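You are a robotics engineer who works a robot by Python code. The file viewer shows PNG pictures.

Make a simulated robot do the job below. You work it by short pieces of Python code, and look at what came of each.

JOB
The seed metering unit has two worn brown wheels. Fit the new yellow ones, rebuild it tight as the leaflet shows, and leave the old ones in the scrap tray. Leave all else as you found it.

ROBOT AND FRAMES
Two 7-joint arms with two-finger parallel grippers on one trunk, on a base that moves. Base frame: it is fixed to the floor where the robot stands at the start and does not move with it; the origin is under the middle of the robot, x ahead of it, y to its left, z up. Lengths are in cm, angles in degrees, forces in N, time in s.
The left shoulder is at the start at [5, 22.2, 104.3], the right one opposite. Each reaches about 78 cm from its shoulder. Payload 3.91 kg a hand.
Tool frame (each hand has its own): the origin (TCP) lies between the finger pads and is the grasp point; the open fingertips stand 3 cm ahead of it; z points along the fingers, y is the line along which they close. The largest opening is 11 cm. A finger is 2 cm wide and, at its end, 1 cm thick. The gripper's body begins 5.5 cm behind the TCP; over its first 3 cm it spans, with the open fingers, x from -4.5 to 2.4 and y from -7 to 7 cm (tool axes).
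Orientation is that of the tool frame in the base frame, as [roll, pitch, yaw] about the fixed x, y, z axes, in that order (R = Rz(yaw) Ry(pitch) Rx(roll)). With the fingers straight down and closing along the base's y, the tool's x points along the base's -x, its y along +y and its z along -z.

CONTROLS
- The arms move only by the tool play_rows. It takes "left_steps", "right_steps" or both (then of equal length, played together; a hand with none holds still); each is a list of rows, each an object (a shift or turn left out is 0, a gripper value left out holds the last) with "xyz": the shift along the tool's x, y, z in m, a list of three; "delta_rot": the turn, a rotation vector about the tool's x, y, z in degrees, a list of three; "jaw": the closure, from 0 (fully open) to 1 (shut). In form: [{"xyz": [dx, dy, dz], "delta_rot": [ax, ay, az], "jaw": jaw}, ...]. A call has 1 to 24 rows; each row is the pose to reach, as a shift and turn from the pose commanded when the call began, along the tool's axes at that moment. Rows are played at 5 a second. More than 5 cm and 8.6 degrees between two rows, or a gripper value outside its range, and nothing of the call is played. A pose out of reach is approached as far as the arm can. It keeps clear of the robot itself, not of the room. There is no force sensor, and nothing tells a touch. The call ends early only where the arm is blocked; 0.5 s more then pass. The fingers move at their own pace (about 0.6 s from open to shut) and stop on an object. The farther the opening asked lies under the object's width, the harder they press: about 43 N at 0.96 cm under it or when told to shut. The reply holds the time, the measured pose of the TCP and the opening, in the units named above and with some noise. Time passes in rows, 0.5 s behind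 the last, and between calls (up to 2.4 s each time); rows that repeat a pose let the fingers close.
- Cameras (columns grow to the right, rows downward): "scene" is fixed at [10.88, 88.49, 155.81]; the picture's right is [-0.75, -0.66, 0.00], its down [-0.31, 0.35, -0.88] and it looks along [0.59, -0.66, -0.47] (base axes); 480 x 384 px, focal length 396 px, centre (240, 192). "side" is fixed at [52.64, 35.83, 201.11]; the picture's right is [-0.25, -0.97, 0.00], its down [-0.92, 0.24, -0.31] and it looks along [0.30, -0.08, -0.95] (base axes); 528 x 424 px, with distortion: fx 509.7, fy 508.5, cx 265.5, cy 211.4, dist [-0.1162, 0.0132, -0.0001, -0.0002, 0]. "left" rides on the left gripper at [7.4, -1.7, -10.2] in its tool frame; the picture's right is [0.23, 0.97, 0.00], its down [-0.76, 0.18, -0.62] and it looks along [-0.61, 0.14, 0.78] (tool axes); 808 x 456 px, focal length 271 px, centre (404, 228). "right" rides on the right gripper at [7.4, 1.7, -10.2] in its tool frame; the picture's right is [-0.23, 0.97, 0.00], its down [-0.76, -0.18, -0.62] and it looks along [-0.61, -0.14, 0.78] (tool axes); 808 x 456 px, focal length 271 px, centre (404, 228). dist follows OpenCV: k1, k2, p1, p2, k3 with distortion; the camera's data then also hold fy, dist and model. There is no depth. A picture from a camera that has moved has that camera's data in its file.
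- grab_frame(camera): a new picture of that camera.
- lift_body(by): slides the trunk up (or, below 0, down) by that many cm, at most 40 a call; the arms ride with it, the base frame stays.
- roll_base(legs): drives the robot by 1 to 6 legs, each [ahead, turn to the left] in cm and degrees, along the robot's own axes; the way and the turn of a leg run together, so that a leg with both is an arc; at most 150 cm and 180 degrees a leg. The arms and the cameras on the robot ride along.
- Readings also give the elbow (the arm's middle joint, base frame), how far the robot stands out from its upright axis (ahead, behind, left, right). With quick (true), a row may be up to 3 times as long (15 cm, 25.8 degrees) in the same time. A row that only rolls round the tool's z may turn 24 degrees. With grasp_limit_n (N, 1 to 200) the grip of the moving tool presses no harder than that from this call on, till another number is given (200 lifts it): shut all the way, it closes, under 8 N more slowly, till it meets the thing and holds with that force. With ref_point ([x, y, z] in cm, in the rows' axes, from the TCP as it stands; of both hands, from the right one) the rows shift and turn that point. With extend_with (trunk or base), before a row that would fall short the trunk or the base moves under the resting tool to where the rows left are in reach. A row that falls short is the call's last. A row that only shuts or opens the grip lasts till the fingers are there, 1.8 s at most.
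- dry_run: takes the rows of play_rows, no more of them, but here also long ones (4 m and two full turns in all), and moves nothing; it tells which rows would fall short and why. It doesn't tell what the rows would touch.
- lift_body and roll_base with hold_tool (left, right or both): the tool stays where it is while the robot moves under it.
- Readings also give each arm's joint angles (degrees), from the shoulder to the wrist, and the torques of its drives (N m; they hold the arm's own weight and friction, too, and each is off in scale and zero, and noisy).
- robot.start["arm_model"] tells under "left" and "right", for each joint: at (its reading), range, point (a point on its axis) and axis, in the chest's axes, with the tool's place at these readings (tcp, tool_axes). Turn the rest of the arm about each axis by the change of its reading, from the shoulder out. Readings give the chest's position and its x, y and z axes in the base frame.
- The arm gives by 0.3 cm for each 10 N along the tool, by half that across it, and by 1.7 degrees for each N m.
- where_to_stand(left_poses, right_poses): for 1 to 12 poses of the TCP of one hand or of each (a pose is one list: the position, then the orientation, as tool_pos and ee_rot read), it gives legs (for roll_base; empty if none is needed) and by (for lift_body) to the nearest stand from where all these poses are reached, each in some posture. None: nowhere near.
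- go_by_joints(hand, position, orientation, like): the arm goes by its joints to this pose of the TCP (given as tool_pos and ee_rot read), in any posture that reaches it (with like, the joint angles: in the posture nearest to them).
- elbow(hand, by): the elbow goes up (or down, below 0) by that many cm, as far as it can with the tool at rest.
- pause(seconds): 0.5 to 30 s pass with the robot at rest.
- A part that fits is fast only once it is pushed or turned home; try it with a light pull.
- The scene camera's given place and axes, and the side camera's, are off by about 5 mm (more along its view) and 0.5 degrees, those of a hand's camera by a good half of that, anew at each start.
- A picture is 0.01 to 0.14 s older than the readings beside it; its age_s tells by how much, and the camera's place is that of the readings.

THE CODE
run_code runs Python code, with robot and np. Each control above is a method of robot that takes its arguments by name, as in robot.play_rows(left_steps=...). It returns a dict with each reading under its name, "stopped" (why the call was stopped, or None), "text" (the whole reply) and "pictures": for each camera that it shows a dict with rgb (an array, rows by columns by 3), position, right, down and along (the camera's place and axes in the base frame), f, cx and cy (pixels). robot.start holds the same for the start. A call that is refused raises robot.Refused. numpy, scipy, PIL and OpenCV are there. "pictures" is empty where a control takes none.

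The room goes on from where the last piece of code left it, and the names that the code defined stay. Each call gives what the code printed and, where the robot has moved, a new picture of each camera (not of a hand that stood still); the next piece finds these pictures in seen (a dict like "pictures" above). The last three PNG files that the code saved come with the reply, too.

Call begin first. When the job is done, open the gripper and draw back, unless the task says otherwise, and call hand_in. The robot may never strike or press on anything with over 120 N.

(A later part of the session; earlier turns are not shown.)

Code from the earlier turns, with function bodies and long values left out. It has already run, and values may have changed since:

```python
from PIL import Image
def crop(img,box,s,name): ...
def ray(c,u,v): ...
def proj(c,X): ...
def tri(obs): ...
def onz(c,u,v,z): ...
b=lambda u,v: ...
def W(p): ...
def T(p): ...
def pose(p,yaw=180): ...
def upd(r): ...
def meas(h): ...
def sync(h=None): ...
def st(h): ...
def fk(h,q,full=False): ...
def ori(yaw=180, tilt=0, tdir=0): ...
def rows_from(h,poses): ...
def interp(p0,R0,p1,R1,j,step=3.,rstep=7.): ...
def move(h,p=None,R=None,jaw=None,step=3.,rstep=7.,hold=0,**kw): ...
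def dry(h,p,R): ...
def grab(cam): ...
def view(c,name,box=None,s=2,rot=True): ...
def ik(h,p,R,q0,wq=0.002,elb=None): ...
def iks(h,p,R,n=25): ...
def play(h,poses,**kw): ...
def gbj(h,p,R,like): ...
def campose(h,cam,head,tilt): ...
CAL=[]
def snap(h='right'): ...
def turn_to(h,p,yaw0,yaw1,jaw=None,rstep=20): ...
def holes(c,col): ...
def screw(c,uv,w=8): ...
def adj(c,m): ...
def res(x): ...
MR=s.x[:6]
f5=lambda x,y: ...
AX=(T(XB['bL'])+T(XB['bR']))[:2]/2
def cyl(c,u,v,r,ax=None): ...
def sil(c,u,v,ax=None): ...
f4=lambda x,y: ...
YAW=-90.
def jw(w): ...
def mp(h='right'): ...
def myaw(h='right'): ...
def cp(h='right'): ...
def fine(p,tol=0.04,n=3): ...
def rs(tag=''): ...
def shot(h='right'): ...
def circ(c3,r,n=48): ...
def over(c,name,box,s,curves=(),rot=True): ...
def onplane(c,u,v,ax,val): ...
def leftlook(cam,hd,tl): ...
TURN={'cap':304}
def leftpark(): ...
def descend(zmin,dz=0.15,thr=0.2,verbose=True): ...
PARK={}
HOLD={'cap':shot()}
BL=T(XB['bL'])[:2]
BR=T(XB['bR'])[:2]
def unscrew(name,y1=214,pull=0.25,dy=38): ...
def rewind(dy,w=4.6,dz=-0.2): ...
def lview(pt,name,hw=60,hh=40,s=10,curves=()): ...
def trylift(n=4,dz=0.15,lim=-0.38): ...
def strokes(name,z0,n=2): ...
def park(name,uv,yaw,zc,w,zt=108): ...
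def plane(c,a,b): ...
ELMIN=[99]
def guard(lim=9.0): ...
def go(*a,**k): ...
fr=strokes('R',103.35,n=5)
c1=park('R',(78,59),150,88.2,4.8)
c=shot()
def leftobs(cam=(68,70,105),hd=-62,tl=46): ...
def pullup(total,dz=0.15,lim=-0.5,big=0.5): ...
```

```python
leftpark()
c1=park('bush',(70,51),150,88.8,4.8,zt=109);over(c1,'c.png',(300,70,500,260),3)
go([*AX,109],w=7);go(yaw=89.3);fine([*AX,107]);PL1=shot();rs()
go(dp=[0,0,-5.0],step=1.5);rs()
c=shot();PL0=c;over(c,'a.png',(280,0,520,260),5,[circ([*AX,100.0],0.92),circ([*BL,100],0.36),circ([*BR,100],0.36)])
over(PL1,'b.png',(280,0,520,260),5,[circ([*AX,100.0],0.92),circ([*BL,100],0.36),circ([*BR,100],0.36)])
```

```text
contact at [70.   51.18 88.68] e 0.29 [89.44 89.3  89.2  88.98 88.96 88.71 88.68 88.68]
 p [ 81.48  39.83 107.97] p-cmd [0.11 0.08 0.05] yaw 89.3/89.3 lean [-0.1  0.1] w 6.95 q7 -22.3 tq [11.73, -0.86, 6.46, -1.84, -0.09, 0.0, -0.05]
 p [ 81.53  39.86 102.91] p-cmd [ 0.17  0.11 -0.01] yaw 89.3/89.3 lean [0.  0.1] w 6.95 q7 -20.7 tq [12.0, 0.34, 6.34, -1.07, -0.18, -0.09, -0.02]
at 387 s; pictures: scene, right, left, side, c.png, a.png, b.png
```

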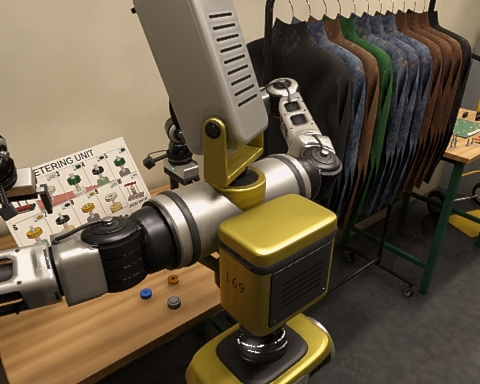

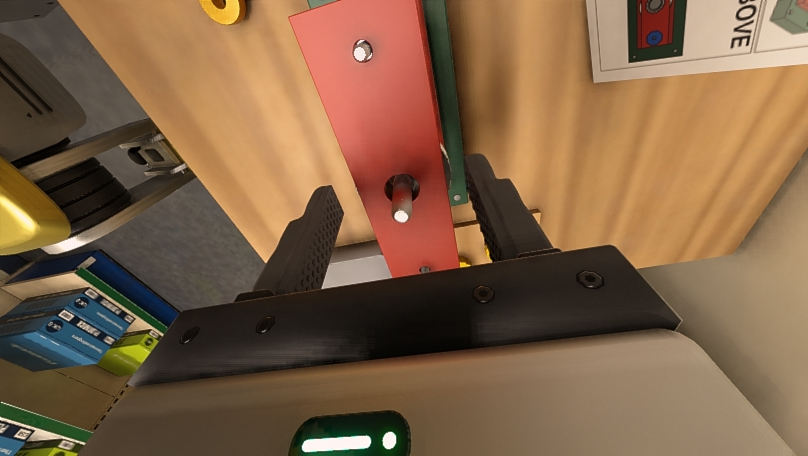

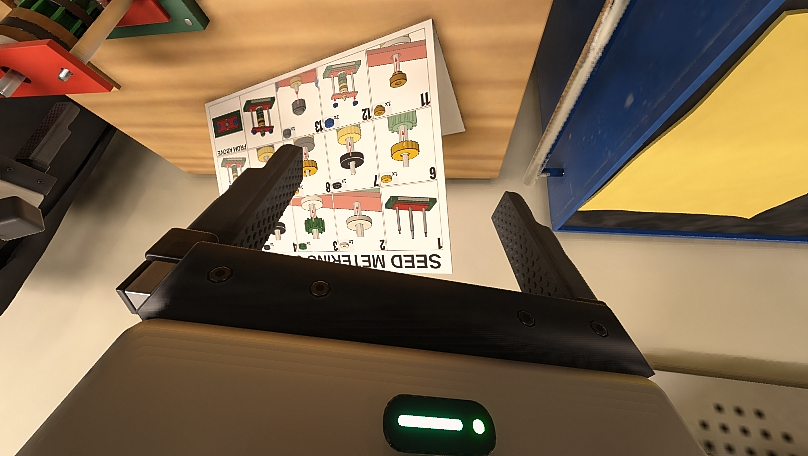

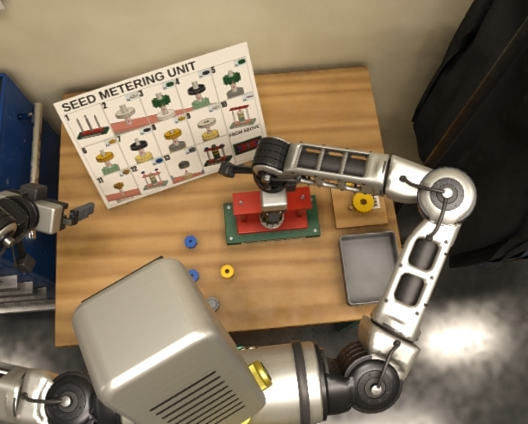

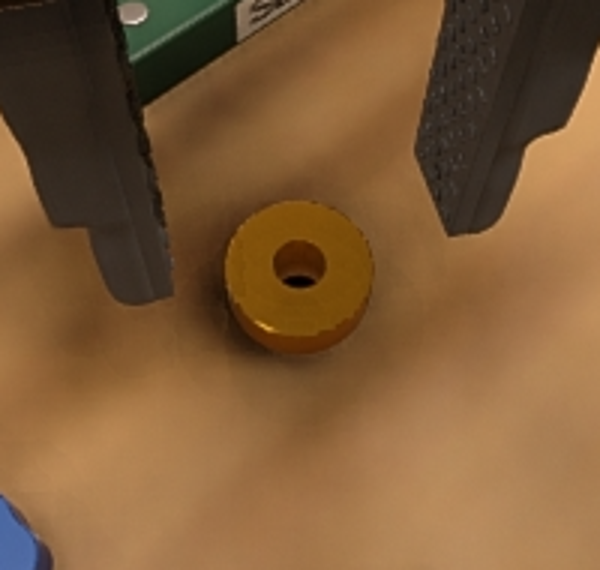

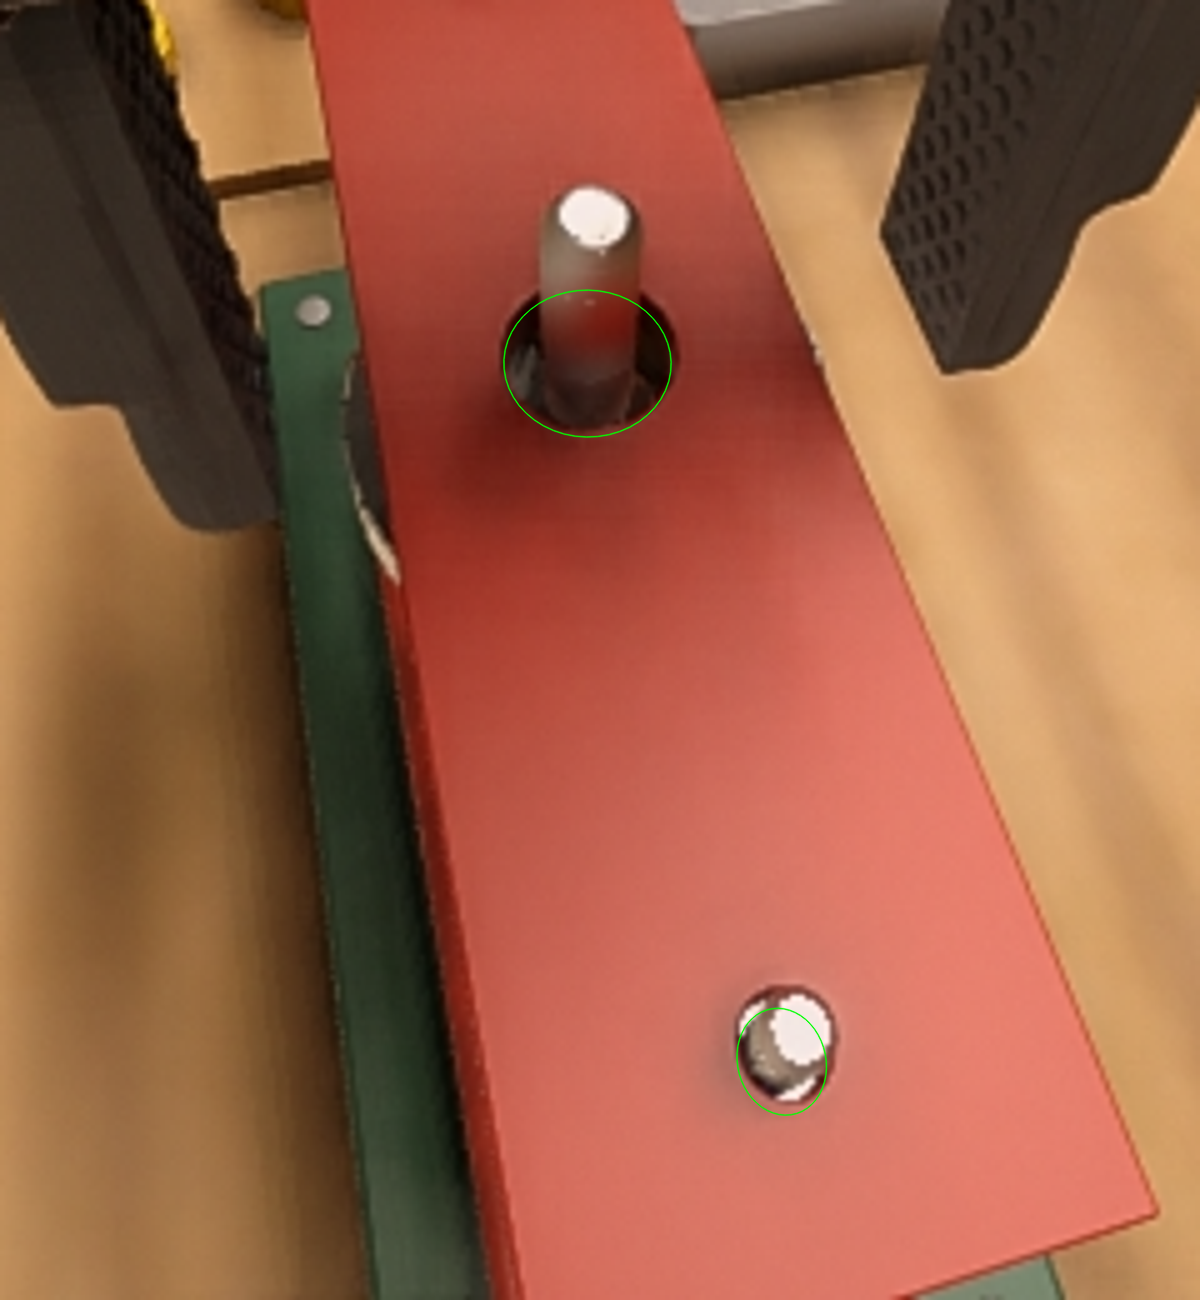

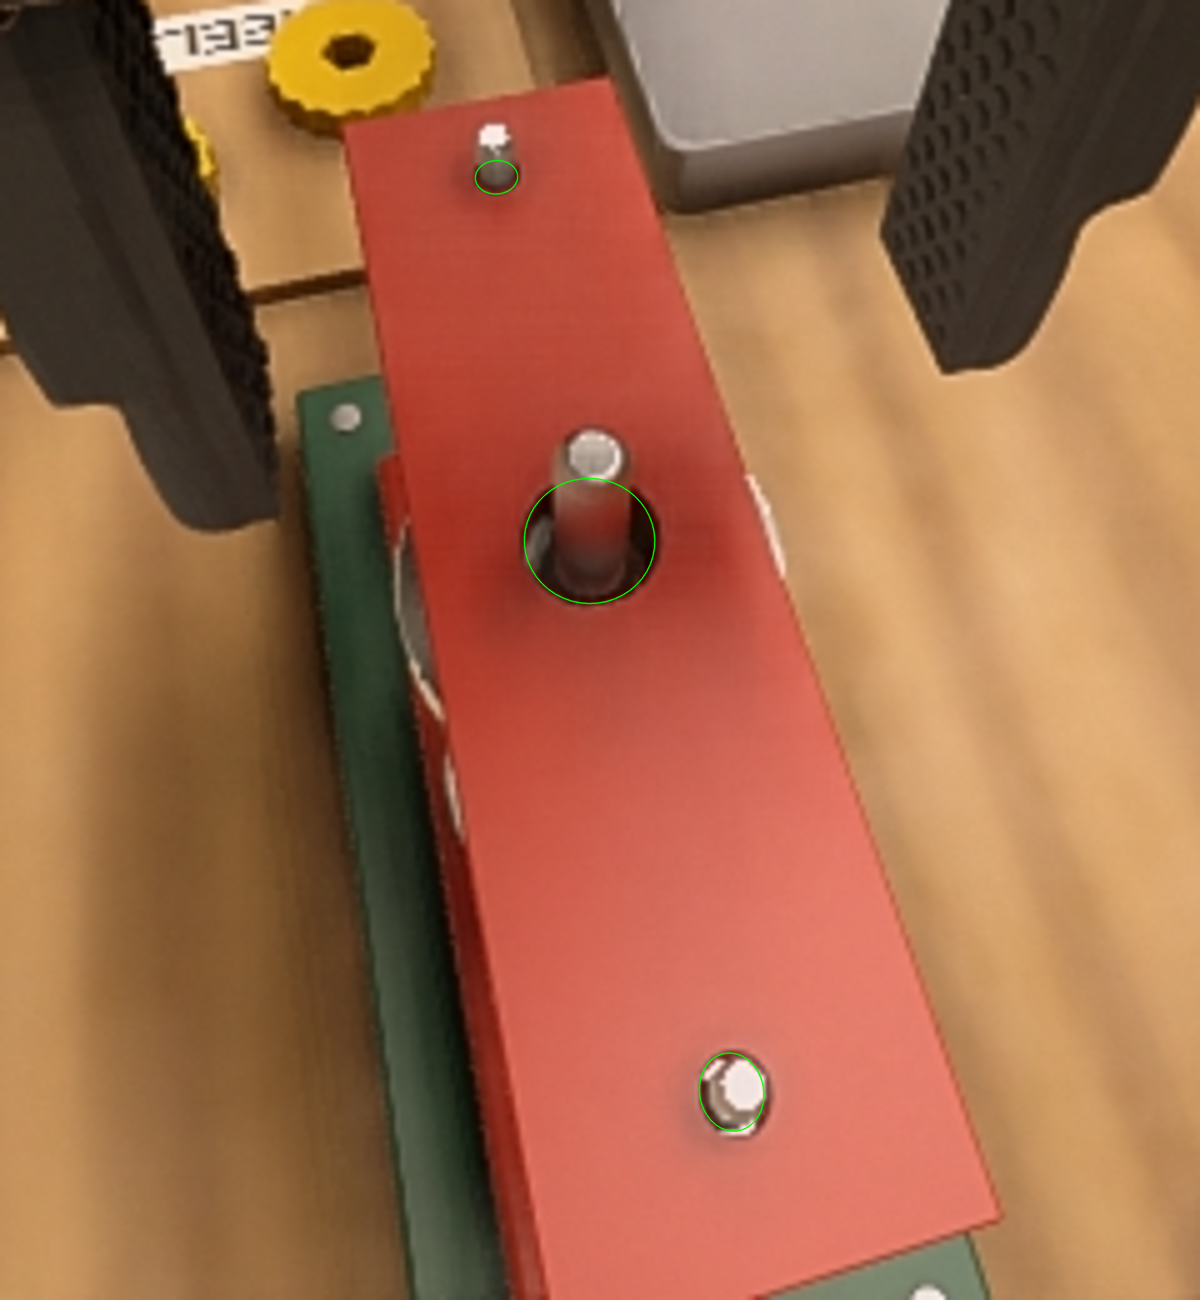

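```python
go(dp=[0,0,-0.5]);go(w=0,grasp_limit_n=25);rs('grip');HOLD['plate0']=shot()
ok=pullup(1.9);rs();HOLD['plate1']=shot()
if ok: ok=pullup(2.2,big=0.7)
rs();HOLD['plate2']=shot()
Image.fromarray(np.hstack([over(HOLD[k],None,(320,10,470,280),4) for k in ('plate0','plate1','plate2')])).save('a.png')
```

```text
grip p [ 81.52  39.8  102.61] p-cmd [0.15 0.05 0.19] yaw 89.4/89.3 lean [0.  0.1] w 4.77 q7 -20.8 tq [11.9, -0.22, 6.55, -1.5, -0.09, 0.04, -0.03]
up [(102.62, -0.14), (102.75, -0.16), (102.95, -0.11), (102.97, -0.24), (103.07, -0.29), (103.23, -0.28), (103.43, -0.23), (103.74, -0.07), (104.17, -0.14), (104.69, -0.12)]
 p [ 81.39  39.87 104.69] p-cmd [0.02 0.12 0.07] yaw 89.5/89.3 lean [0.  0.1] w 4.77 q7 -21.3 tq [12.57, -0.38, 6.59, -1.88, 0.03, 0.05, -0.03]
up [(104.8, -0.04), (105.09, 0.1), (105.73, 0.04), (106.44, 0.05), (107.19, 0.1)]
 p [ 81.39  39.9  107.19] p-cmd [0.03 0.14 0.17] yaw 89.5/89.3 lean [0.  0.2] w 4.77 q7 -22.1 tq [12.4, -0.46, 7.01, -2.42, -0.1, 0.01, 0.02]
at 397 s; pictures: scene, right, side, a.png
```

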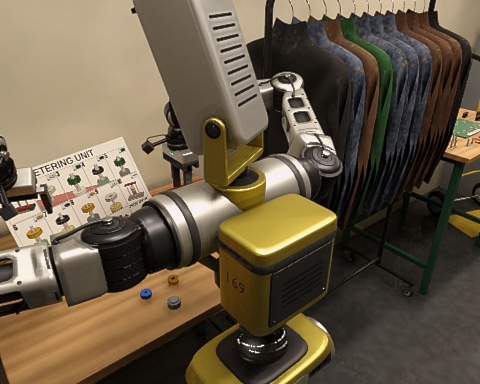

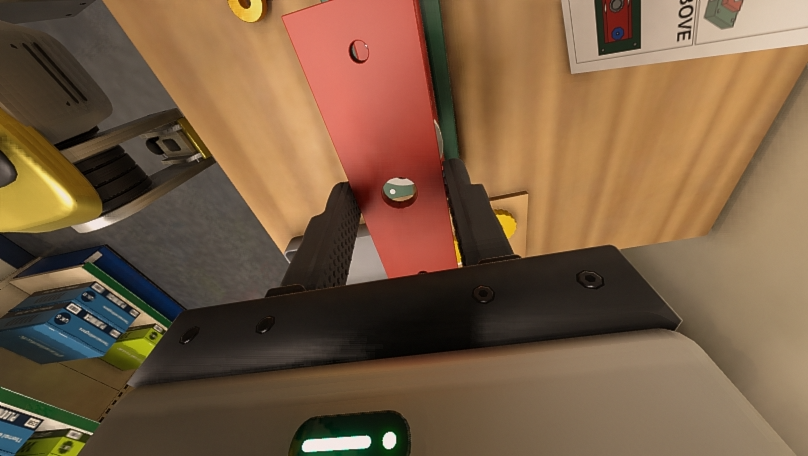

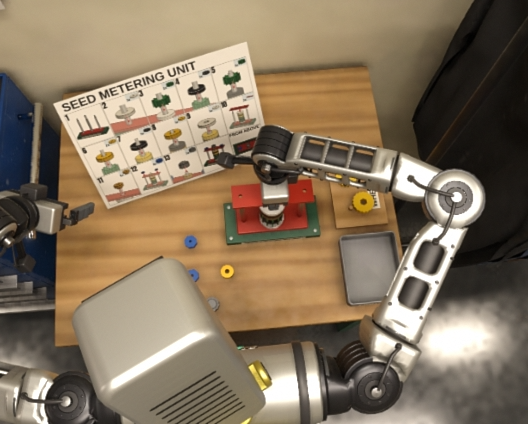

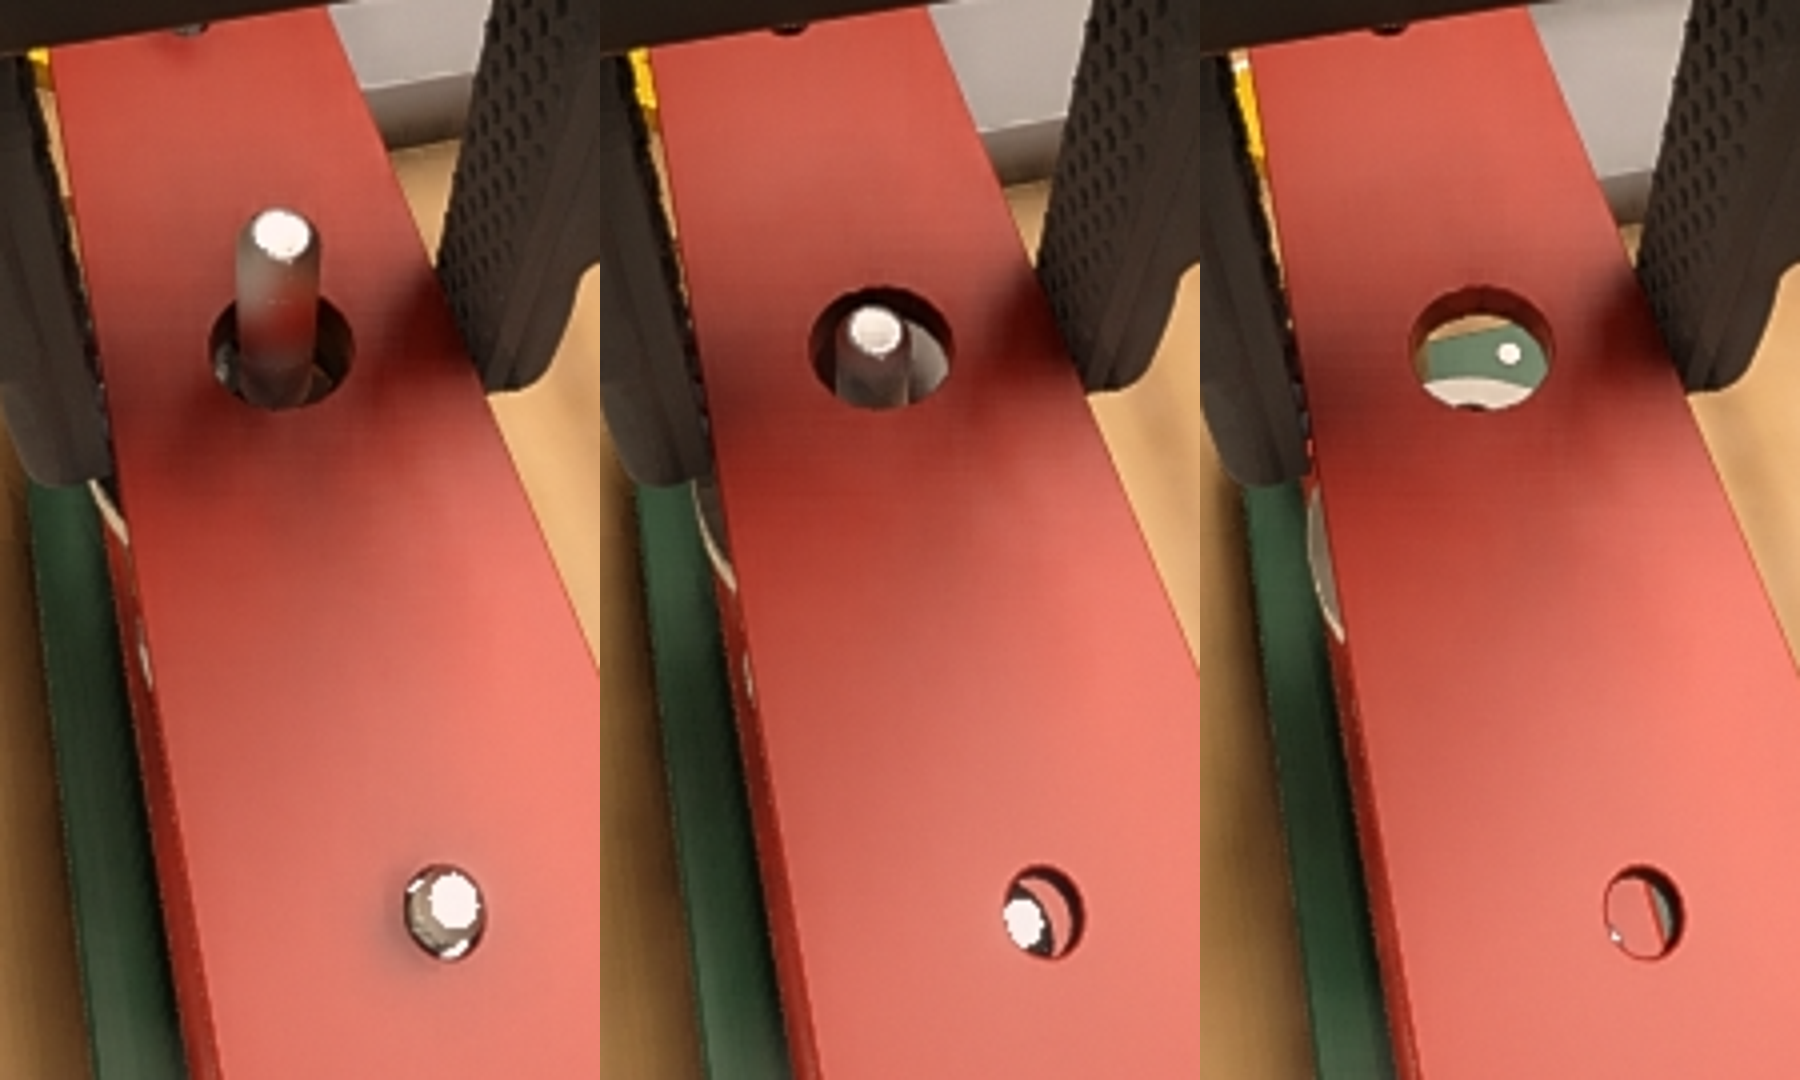

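```python
go([*cp()[:2],108.5]);go([69,40,108.5]);go([68,40,93]);go([62.5,40,91]);go([62.5,40,88.8],step=1);rs()
ok=descend(87.3)
assert ok
go(dp=[0,0,0.15]);PARK['plate']=(mp().copy(),YAW);HOLD['plate']=shot()
go(w=6.5,hold=2);go(dp=[0,0,3],step=1.5);c1=shot();go([68,40,94]);go([69,40,108.5])
go([*AX,108],w=7.6);go(yaw=180);rs();c=shot();TOP180=c
over(c,'a.png',(320,60,480,220),8,[circ([*AX,98.8],2.85)])
over(c1,'c.png',(300,0,500,260),3)
```

```text
p [62.5  40.06 88.64] p-cmd [ 0.    0.06 -0.16] yaw 89.4/89.3 lean [0.  0.1] w 4.77 q7 25.7 tq [9.53, -0.37, 4.53, 2.46, -0.17, 0.12, -0.04]
contact at [62.51 40.05 88.61] e 0.27 [88.64 88.64 88.61]
 p [ 81.38  39.95 108.21] p-cmd [-0.12  0.15  0.21] yaw 180.0/180.0 lean [-0.1  0.1] w 7.55 q7 -111.7 tq [11.89, 0.05, 6.21, -1.03, -0.21, -0.04, -0.03]
at 411 s; pictures: scene, right, side, a.png, c.png
```

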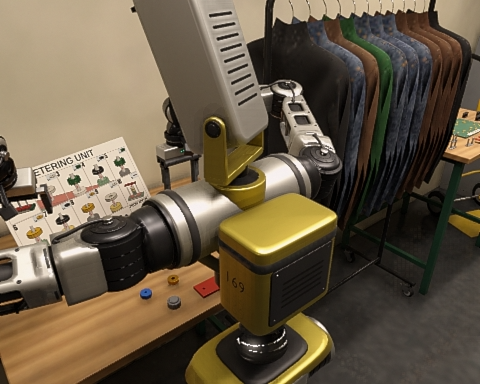

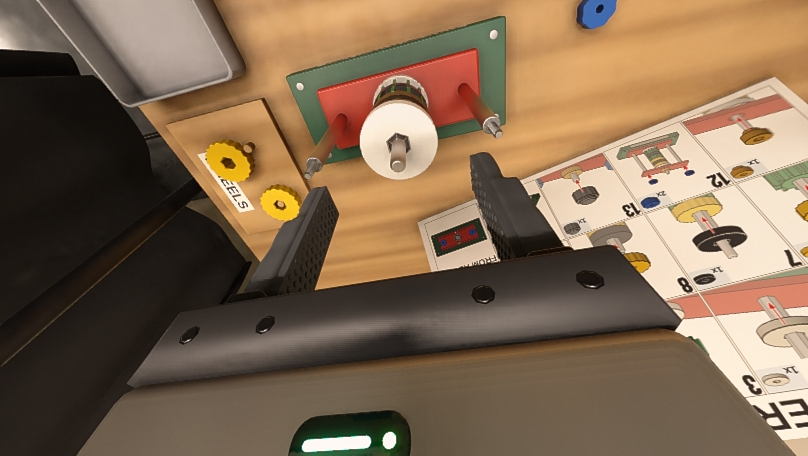

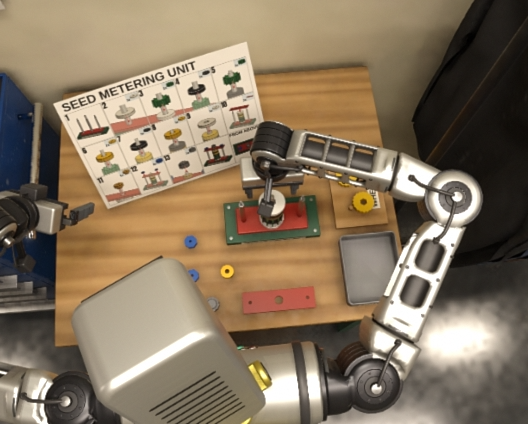

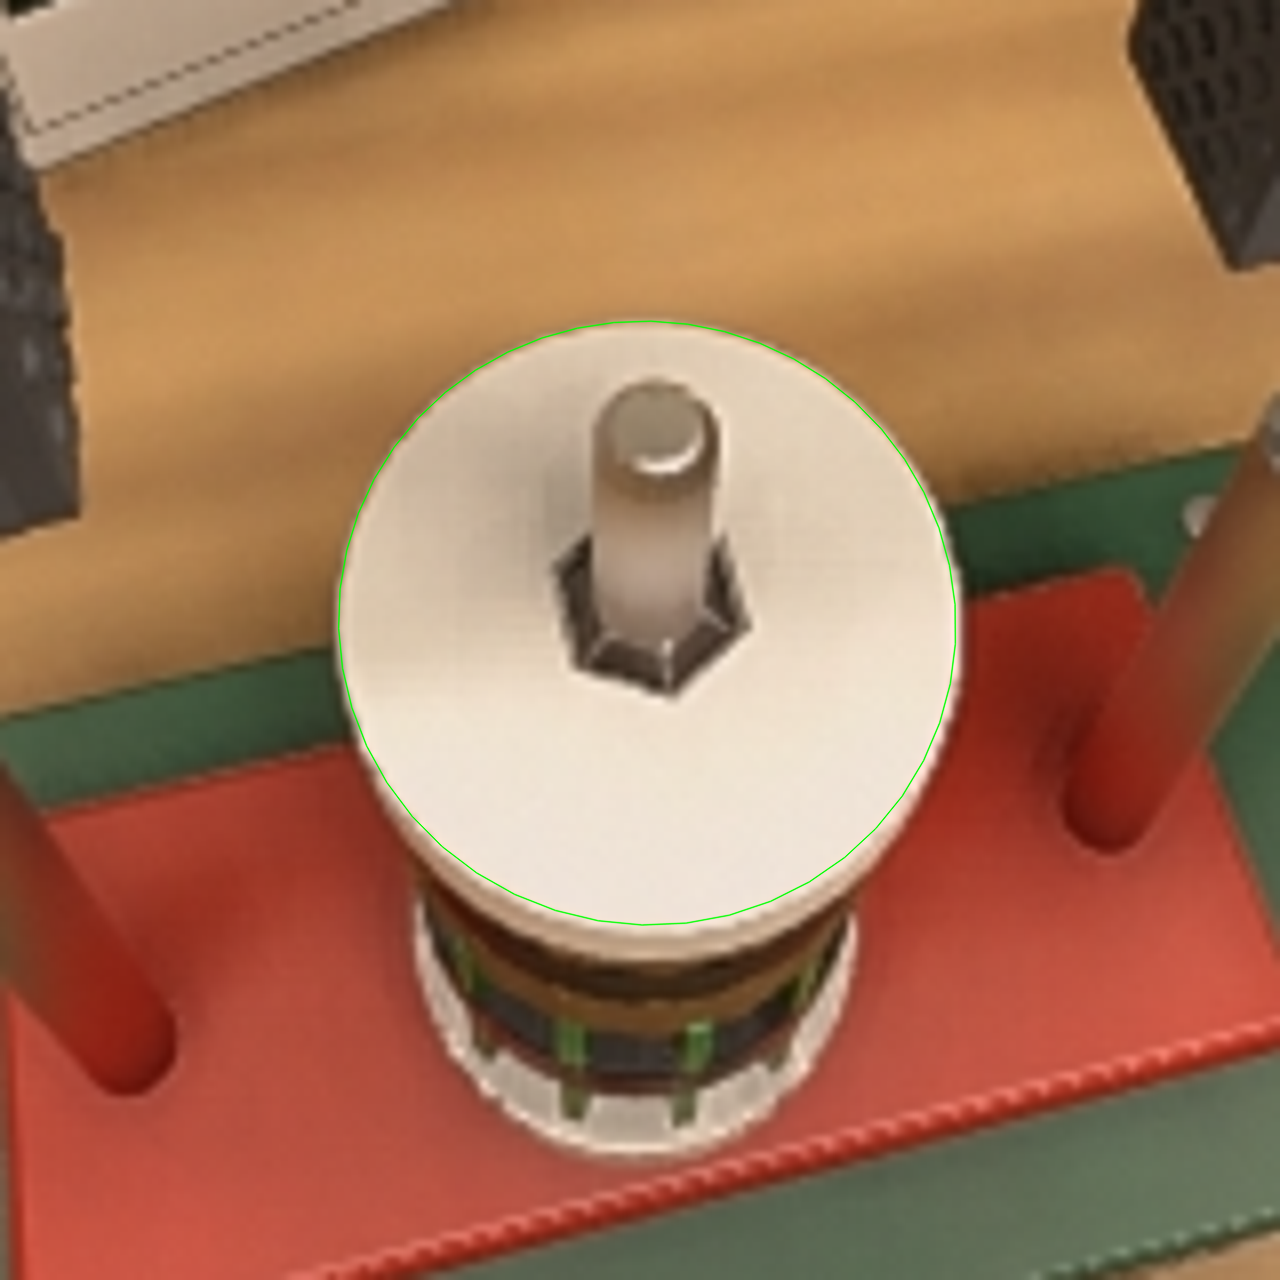

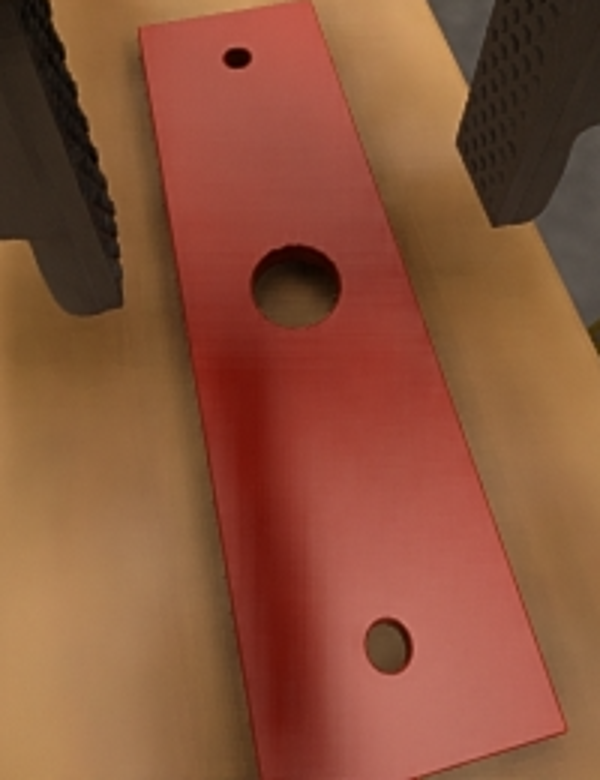

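```python
f8=lambda x,y:(480-x/8,220-y/8)
pts=np.array([onplane(TOP180,*f8(*p),2,98.8)[:2] for p in [(672,700),(752,627),(727,533),(553,572),(575,668)]])
cen=(pts[1]+pts[3]+pts[2]+pts[4])/4;print(cen,[ (round(float(np.degrees(np.arctan2(*(p-cen)[::-1]))%60),1),round(float(np.linalg.norm(p-cen)),2)) for p in pts])
go(yaw=90);go([*AX,105.5]);c9=shot();TOP90=c9
def tipx(c,near):
    return proj(c,W(near))[0]
print(tipx(c9,[*AX,102.35]))
over(c9,'a.png',(330,90,470,230),9,[circ([*AX,98.8],2.85),circ([*AX,102.35],0.35)])
leftobs((68,66,104),-64,46);l=lview([81.5,39.8,98],'b.png',hw=60,hh=55,curves=[circ([*AX,102.35],0.4),circ([*AX,98.8],2.85),circ([*AX,97.8],2.85),circ([*AX,96.5],2.6),circ([*AX,95.3],2.6),circ([*AX,94.0],2.6),circ([*BL,101.1],0.3)])
```

```text
[81.46 39.76] [(56.6, 0.94), (0.5, 0.95), (58.3, 0.96), (0.7, 0.96), (58.6, 0.95)]
[401.41 185.96]
at 416 s; pictures: scene, right, left, side, a.png, b.png
```

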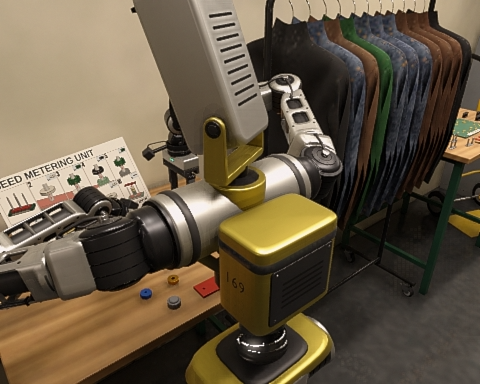

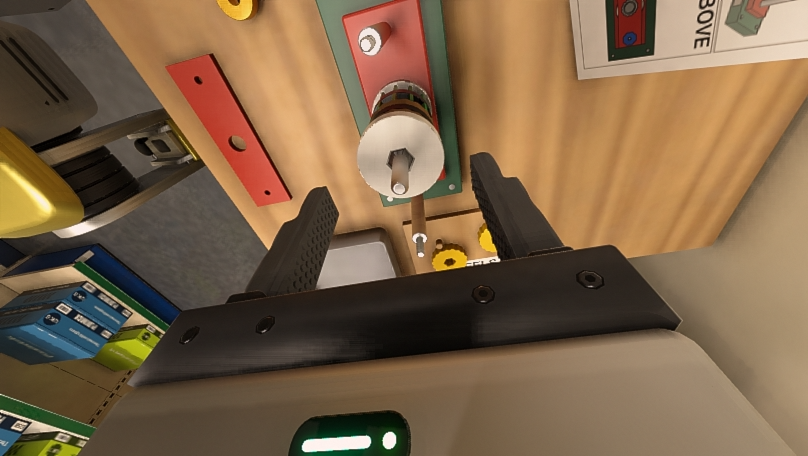

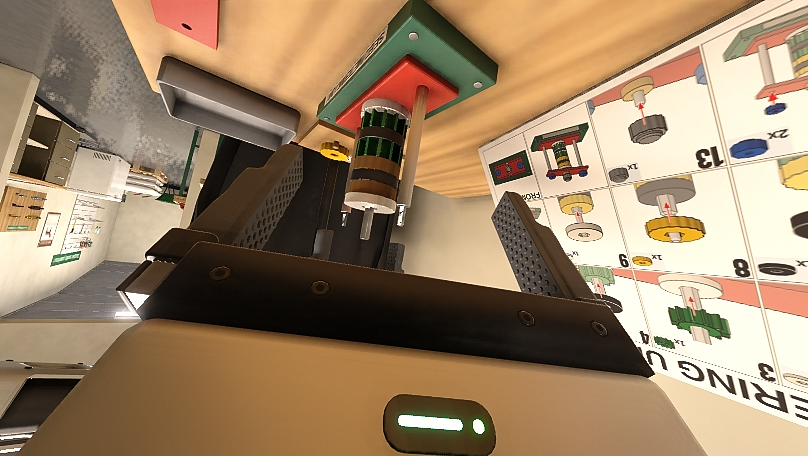

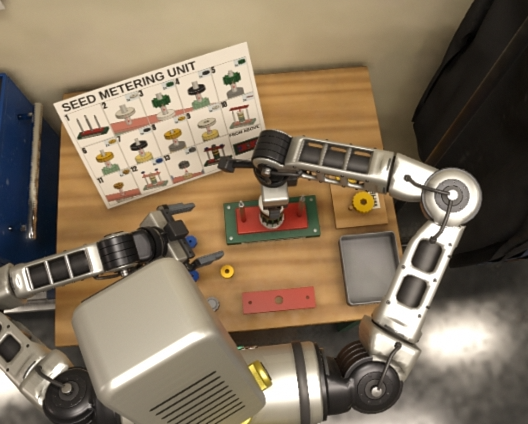

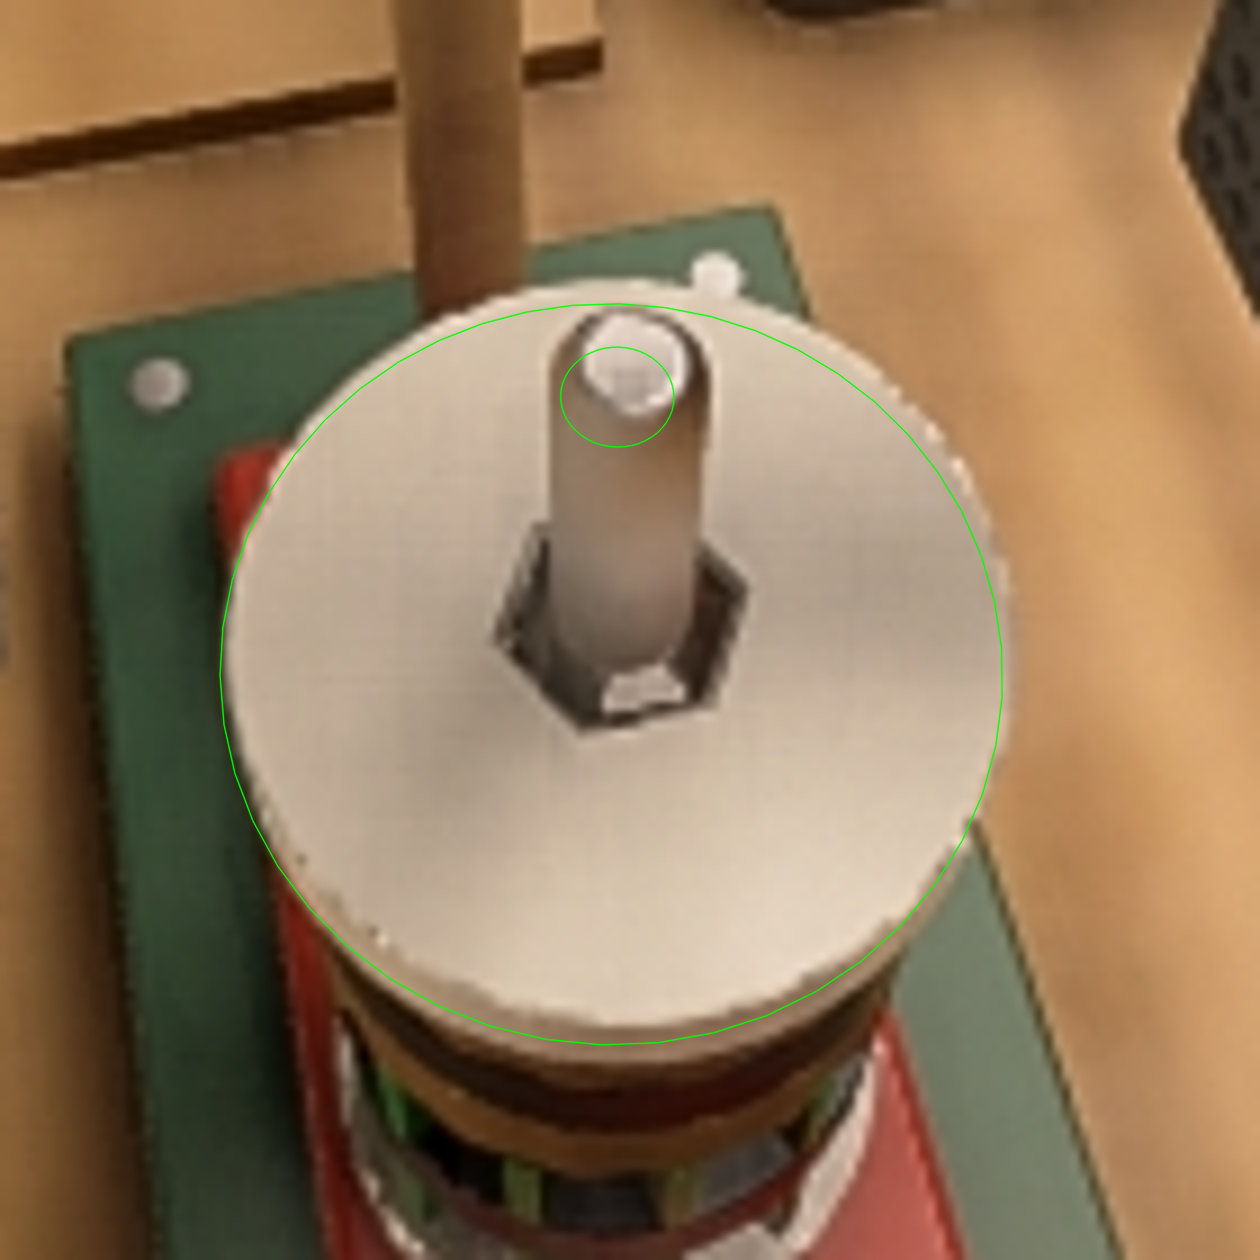

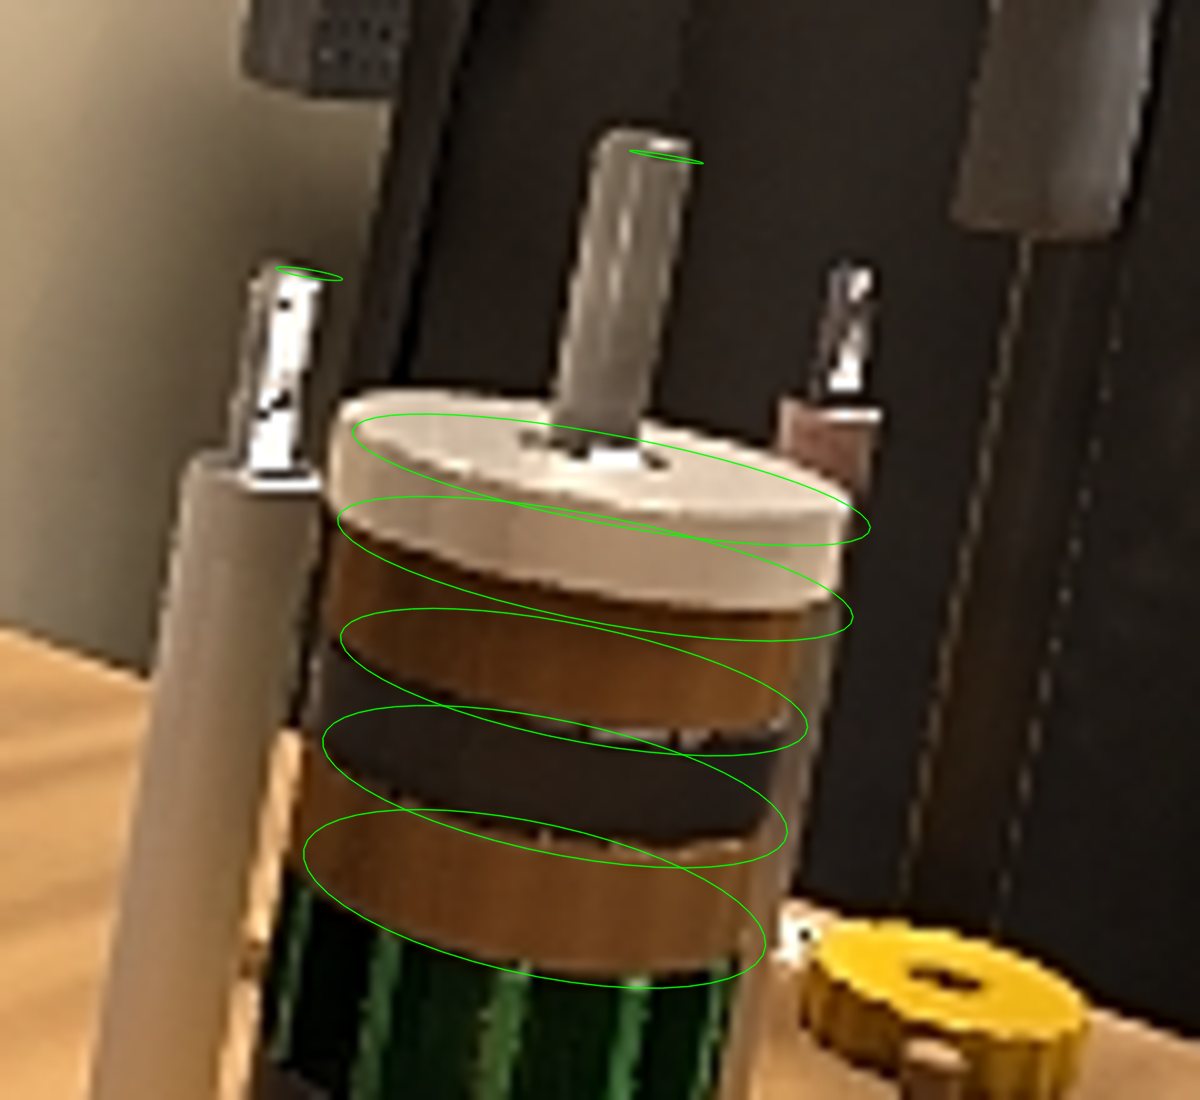

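```python
def descend(zmin,dz=0.15,thr=0.33,verbose=True,zexp=None):
    zs=[mp()[2]];es=[(mp()-cp())[2]];stuck=0
    while mp()[2]>zmin:
        go(dp=[0,0,-dz]);zs.append(mp()[2]);es.append((mp()-cp())[2])
        k=0
        while k<len(zs)-1 and zs[-2-k]-zs[-1]<0.05: k+=1
        if k*dz>=thr+0.1:
            if verbose: print('contact at',mp(),np.array(zs))
            go(dp=[0,0,k*dz-0.15]);return True
    if verbose: print('no contact',mp(),np.array(zs))
    return False
def park(name,uv,yaw,zc,w,zt=108):
    go([*cp()[:2],zt]);go(yaw=yaw,rstep=22);go([*uv,zt]);go([*uv,zc+2.5]);go([*uv,zc+0.5],step=1)
    if not descend(zc-0.8): raise RuntimeError('no contact')
    PARK[name]=(mp().copy(),YAW);HOLD[name]=shot()
    go(w=w,hold=2);go(dp=[0,0,3],step=1.5);c=shot();go([*uv,zt]);return c
def toolpt(c,u,v,zt):
    # point in the tool frame where the pixel's ray meets tool-z = zt (camera calibration fixed in the hand)
    p,d=ray(CAMT,u,v);return p+d*(zt-p[2])/d[2]
cs=[adj(x,MR) for x in CAL]
CAMT=dict(f=271.,cx=404.,cy=228.)
CAMT['position']=np.mean([x['tR'].T@(x['position']-x['tp']) for x in cs],0)
for k in ('right','down','along'): CAMT[k]=np.mean([x['tR'].T@x[k] for x in cs],0)
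print(CAMT, np.std([x['tR'].T@(x['position']-x['tp']) for x in cs],0))
go(dp=[0,0,101.0-mp()[2]],step=1.5);rs();c=shot()
def tcirc(x,y,z,r,n=48,a0=0):
    a=np.radians(a0)+np.linspace(0,2*np.pi,n+1);return np.stack([x+r*np.cos(a),y+r*np.sin(a),z+0*a],1)
def tover(c,name,box,s,curves):
    d=dict(CAMT);d['rgb']=c['rgb'];return over(d,name,box,s,curves)
tover(c,'a.png',(310,110,490,270),7,[tcirc(0,0,2.2,2.85),tcirc(0,0,2.2,0.95,6,30)])
l=lview([81.5,39.8,98],'b.png',hw=60,hh=55,s=8)
```

```text
{'f': 271.0, 'cx': 404.0, 'cy': 228.0, 'position': array([  7.25,   1.98, -10.25]), 'right': array([-0.24,  0.97,  0.  ]), 'down': array([-0.76, -0.18, -0.62]), 'along': array([-0.6 , -0.15,  0.78])} [0.08 0.08 0.06]
 p [ 81.47  39.95 101.03] p-cmd [-0.03  0.15  0.  ] yaw 90.1/90.0 lean [-0.1  0.2] w 7.55 q7 -20.9 tq [12.5, 0.02, 6.46, -1.06, -0.05, 0.04, -0.1]
at 417 s; pictures: scene, right, side, a.png, b.png
```

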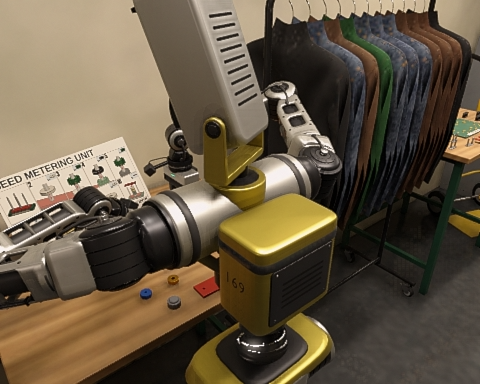

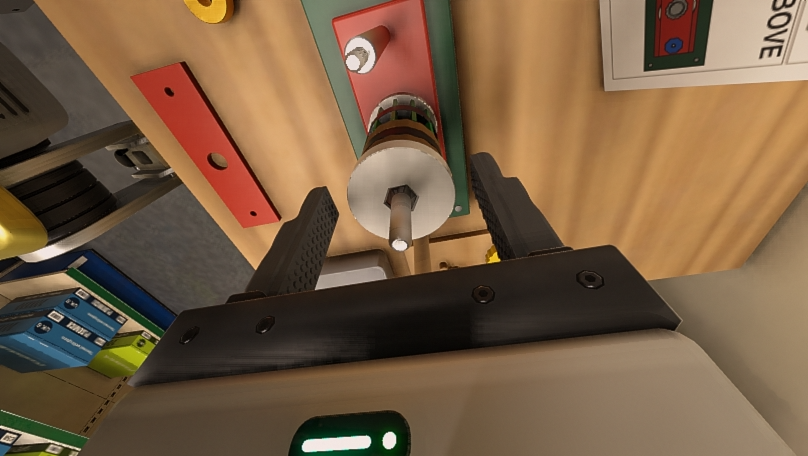

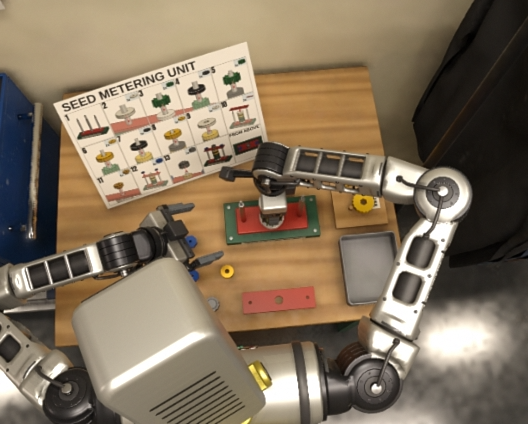

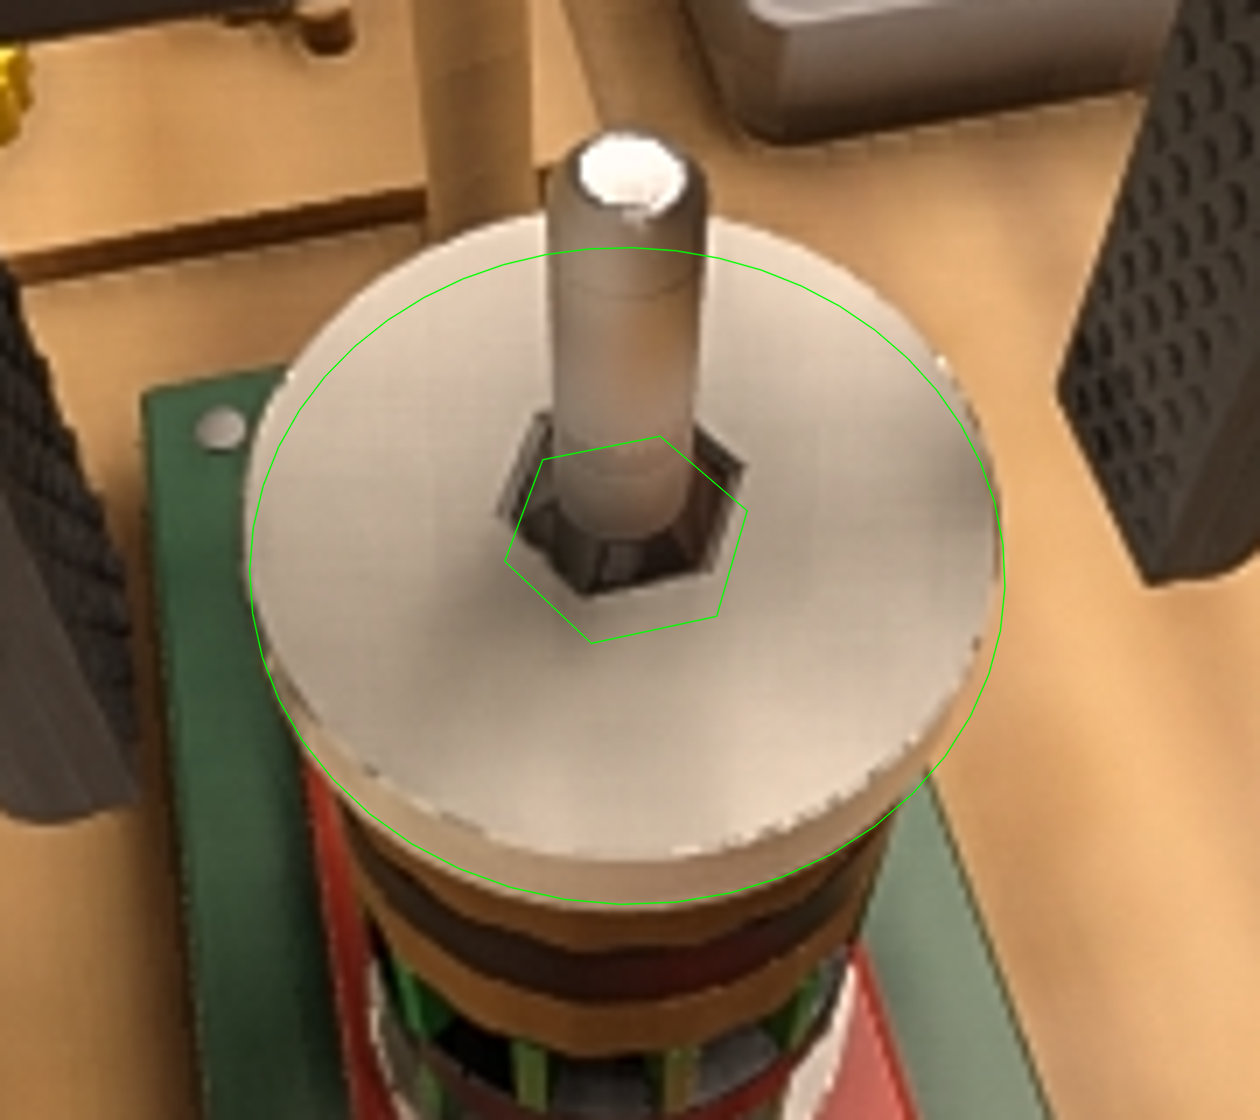

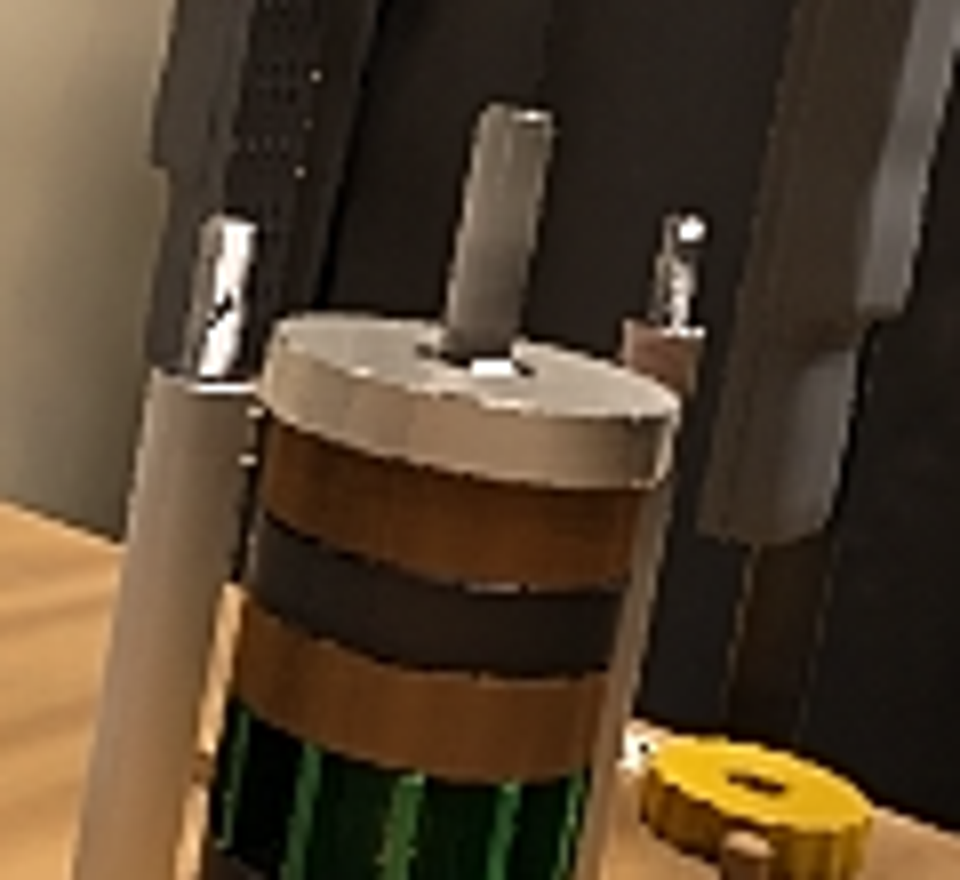

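```python
go(dp=[0,-0.3,0],hold=1);rs();go(w=0,grasp_limit_n=25);rs('grip');HOLD['white0']=shot()
ok=pullup(1.4);HOLD['white1']=shot()
if ok: ok=pullup(3.8,big=0.8)
rs();HOLD['white2']=shot()
Image.fromarray(np.hstack([tover(HOLD[k],None,(335,130,465,270),5,[tcirc(0,0,2.2,2.85),tcirc(0,0,2.2,0.95,6,30)]) for k in ('white0','white1','white2')])).save('a.png')
l=lview([81.5,39.8,100],'b.png',hw=60,hh=55,s=8)
```

```text
p [ 81.63  39.6  100.93] p-cmd [ 0.13  0.1  -0.1 ] yaw 90.1/90.0 lean [-0.1  0.2] w 7.55 q7 -21.3 tq [12.81, 0.15, 6.34, -0.97, -0.13, 0.05, -0.1]
grip p [ 81.62  39.61 100.95] p-cmd [ 0.12  0.11 -0.08] yaw 90.1/90.0 lean [-0.1  0.2] w 5.51 q7 -21.3 tq [12.58, -0.26, 6.49, -1.07, -0.09, 0.02, -0.06]
up [(101.14, 0.04), (101.34, 0.09), (101.56, 0.16), (101.99, 0.09), (102.63, 0.23)]
up [(102.57, -0.21), (102.76, -0.17), (102.99, -0.09), (103.02, -0.21), (103.27, -0.11), (104.05, -0.13), (104.85, -0.13), (105.56, -0.22), (105.81, -0.12), (106.53, -0.2)]
 p [ 81.52  39.55 106.53] p-cmd [ 0.02  0.05 -0.05] yaw 90.1/90.0 lean [-0.1  0.2] w 5.54 q7 -23.3 tq [12.59, -0.32, 6.36, -1.94, -0.05, 0.07, -0.09]
at 426 s; pictures: scene, right, side, a.png, b.png
```

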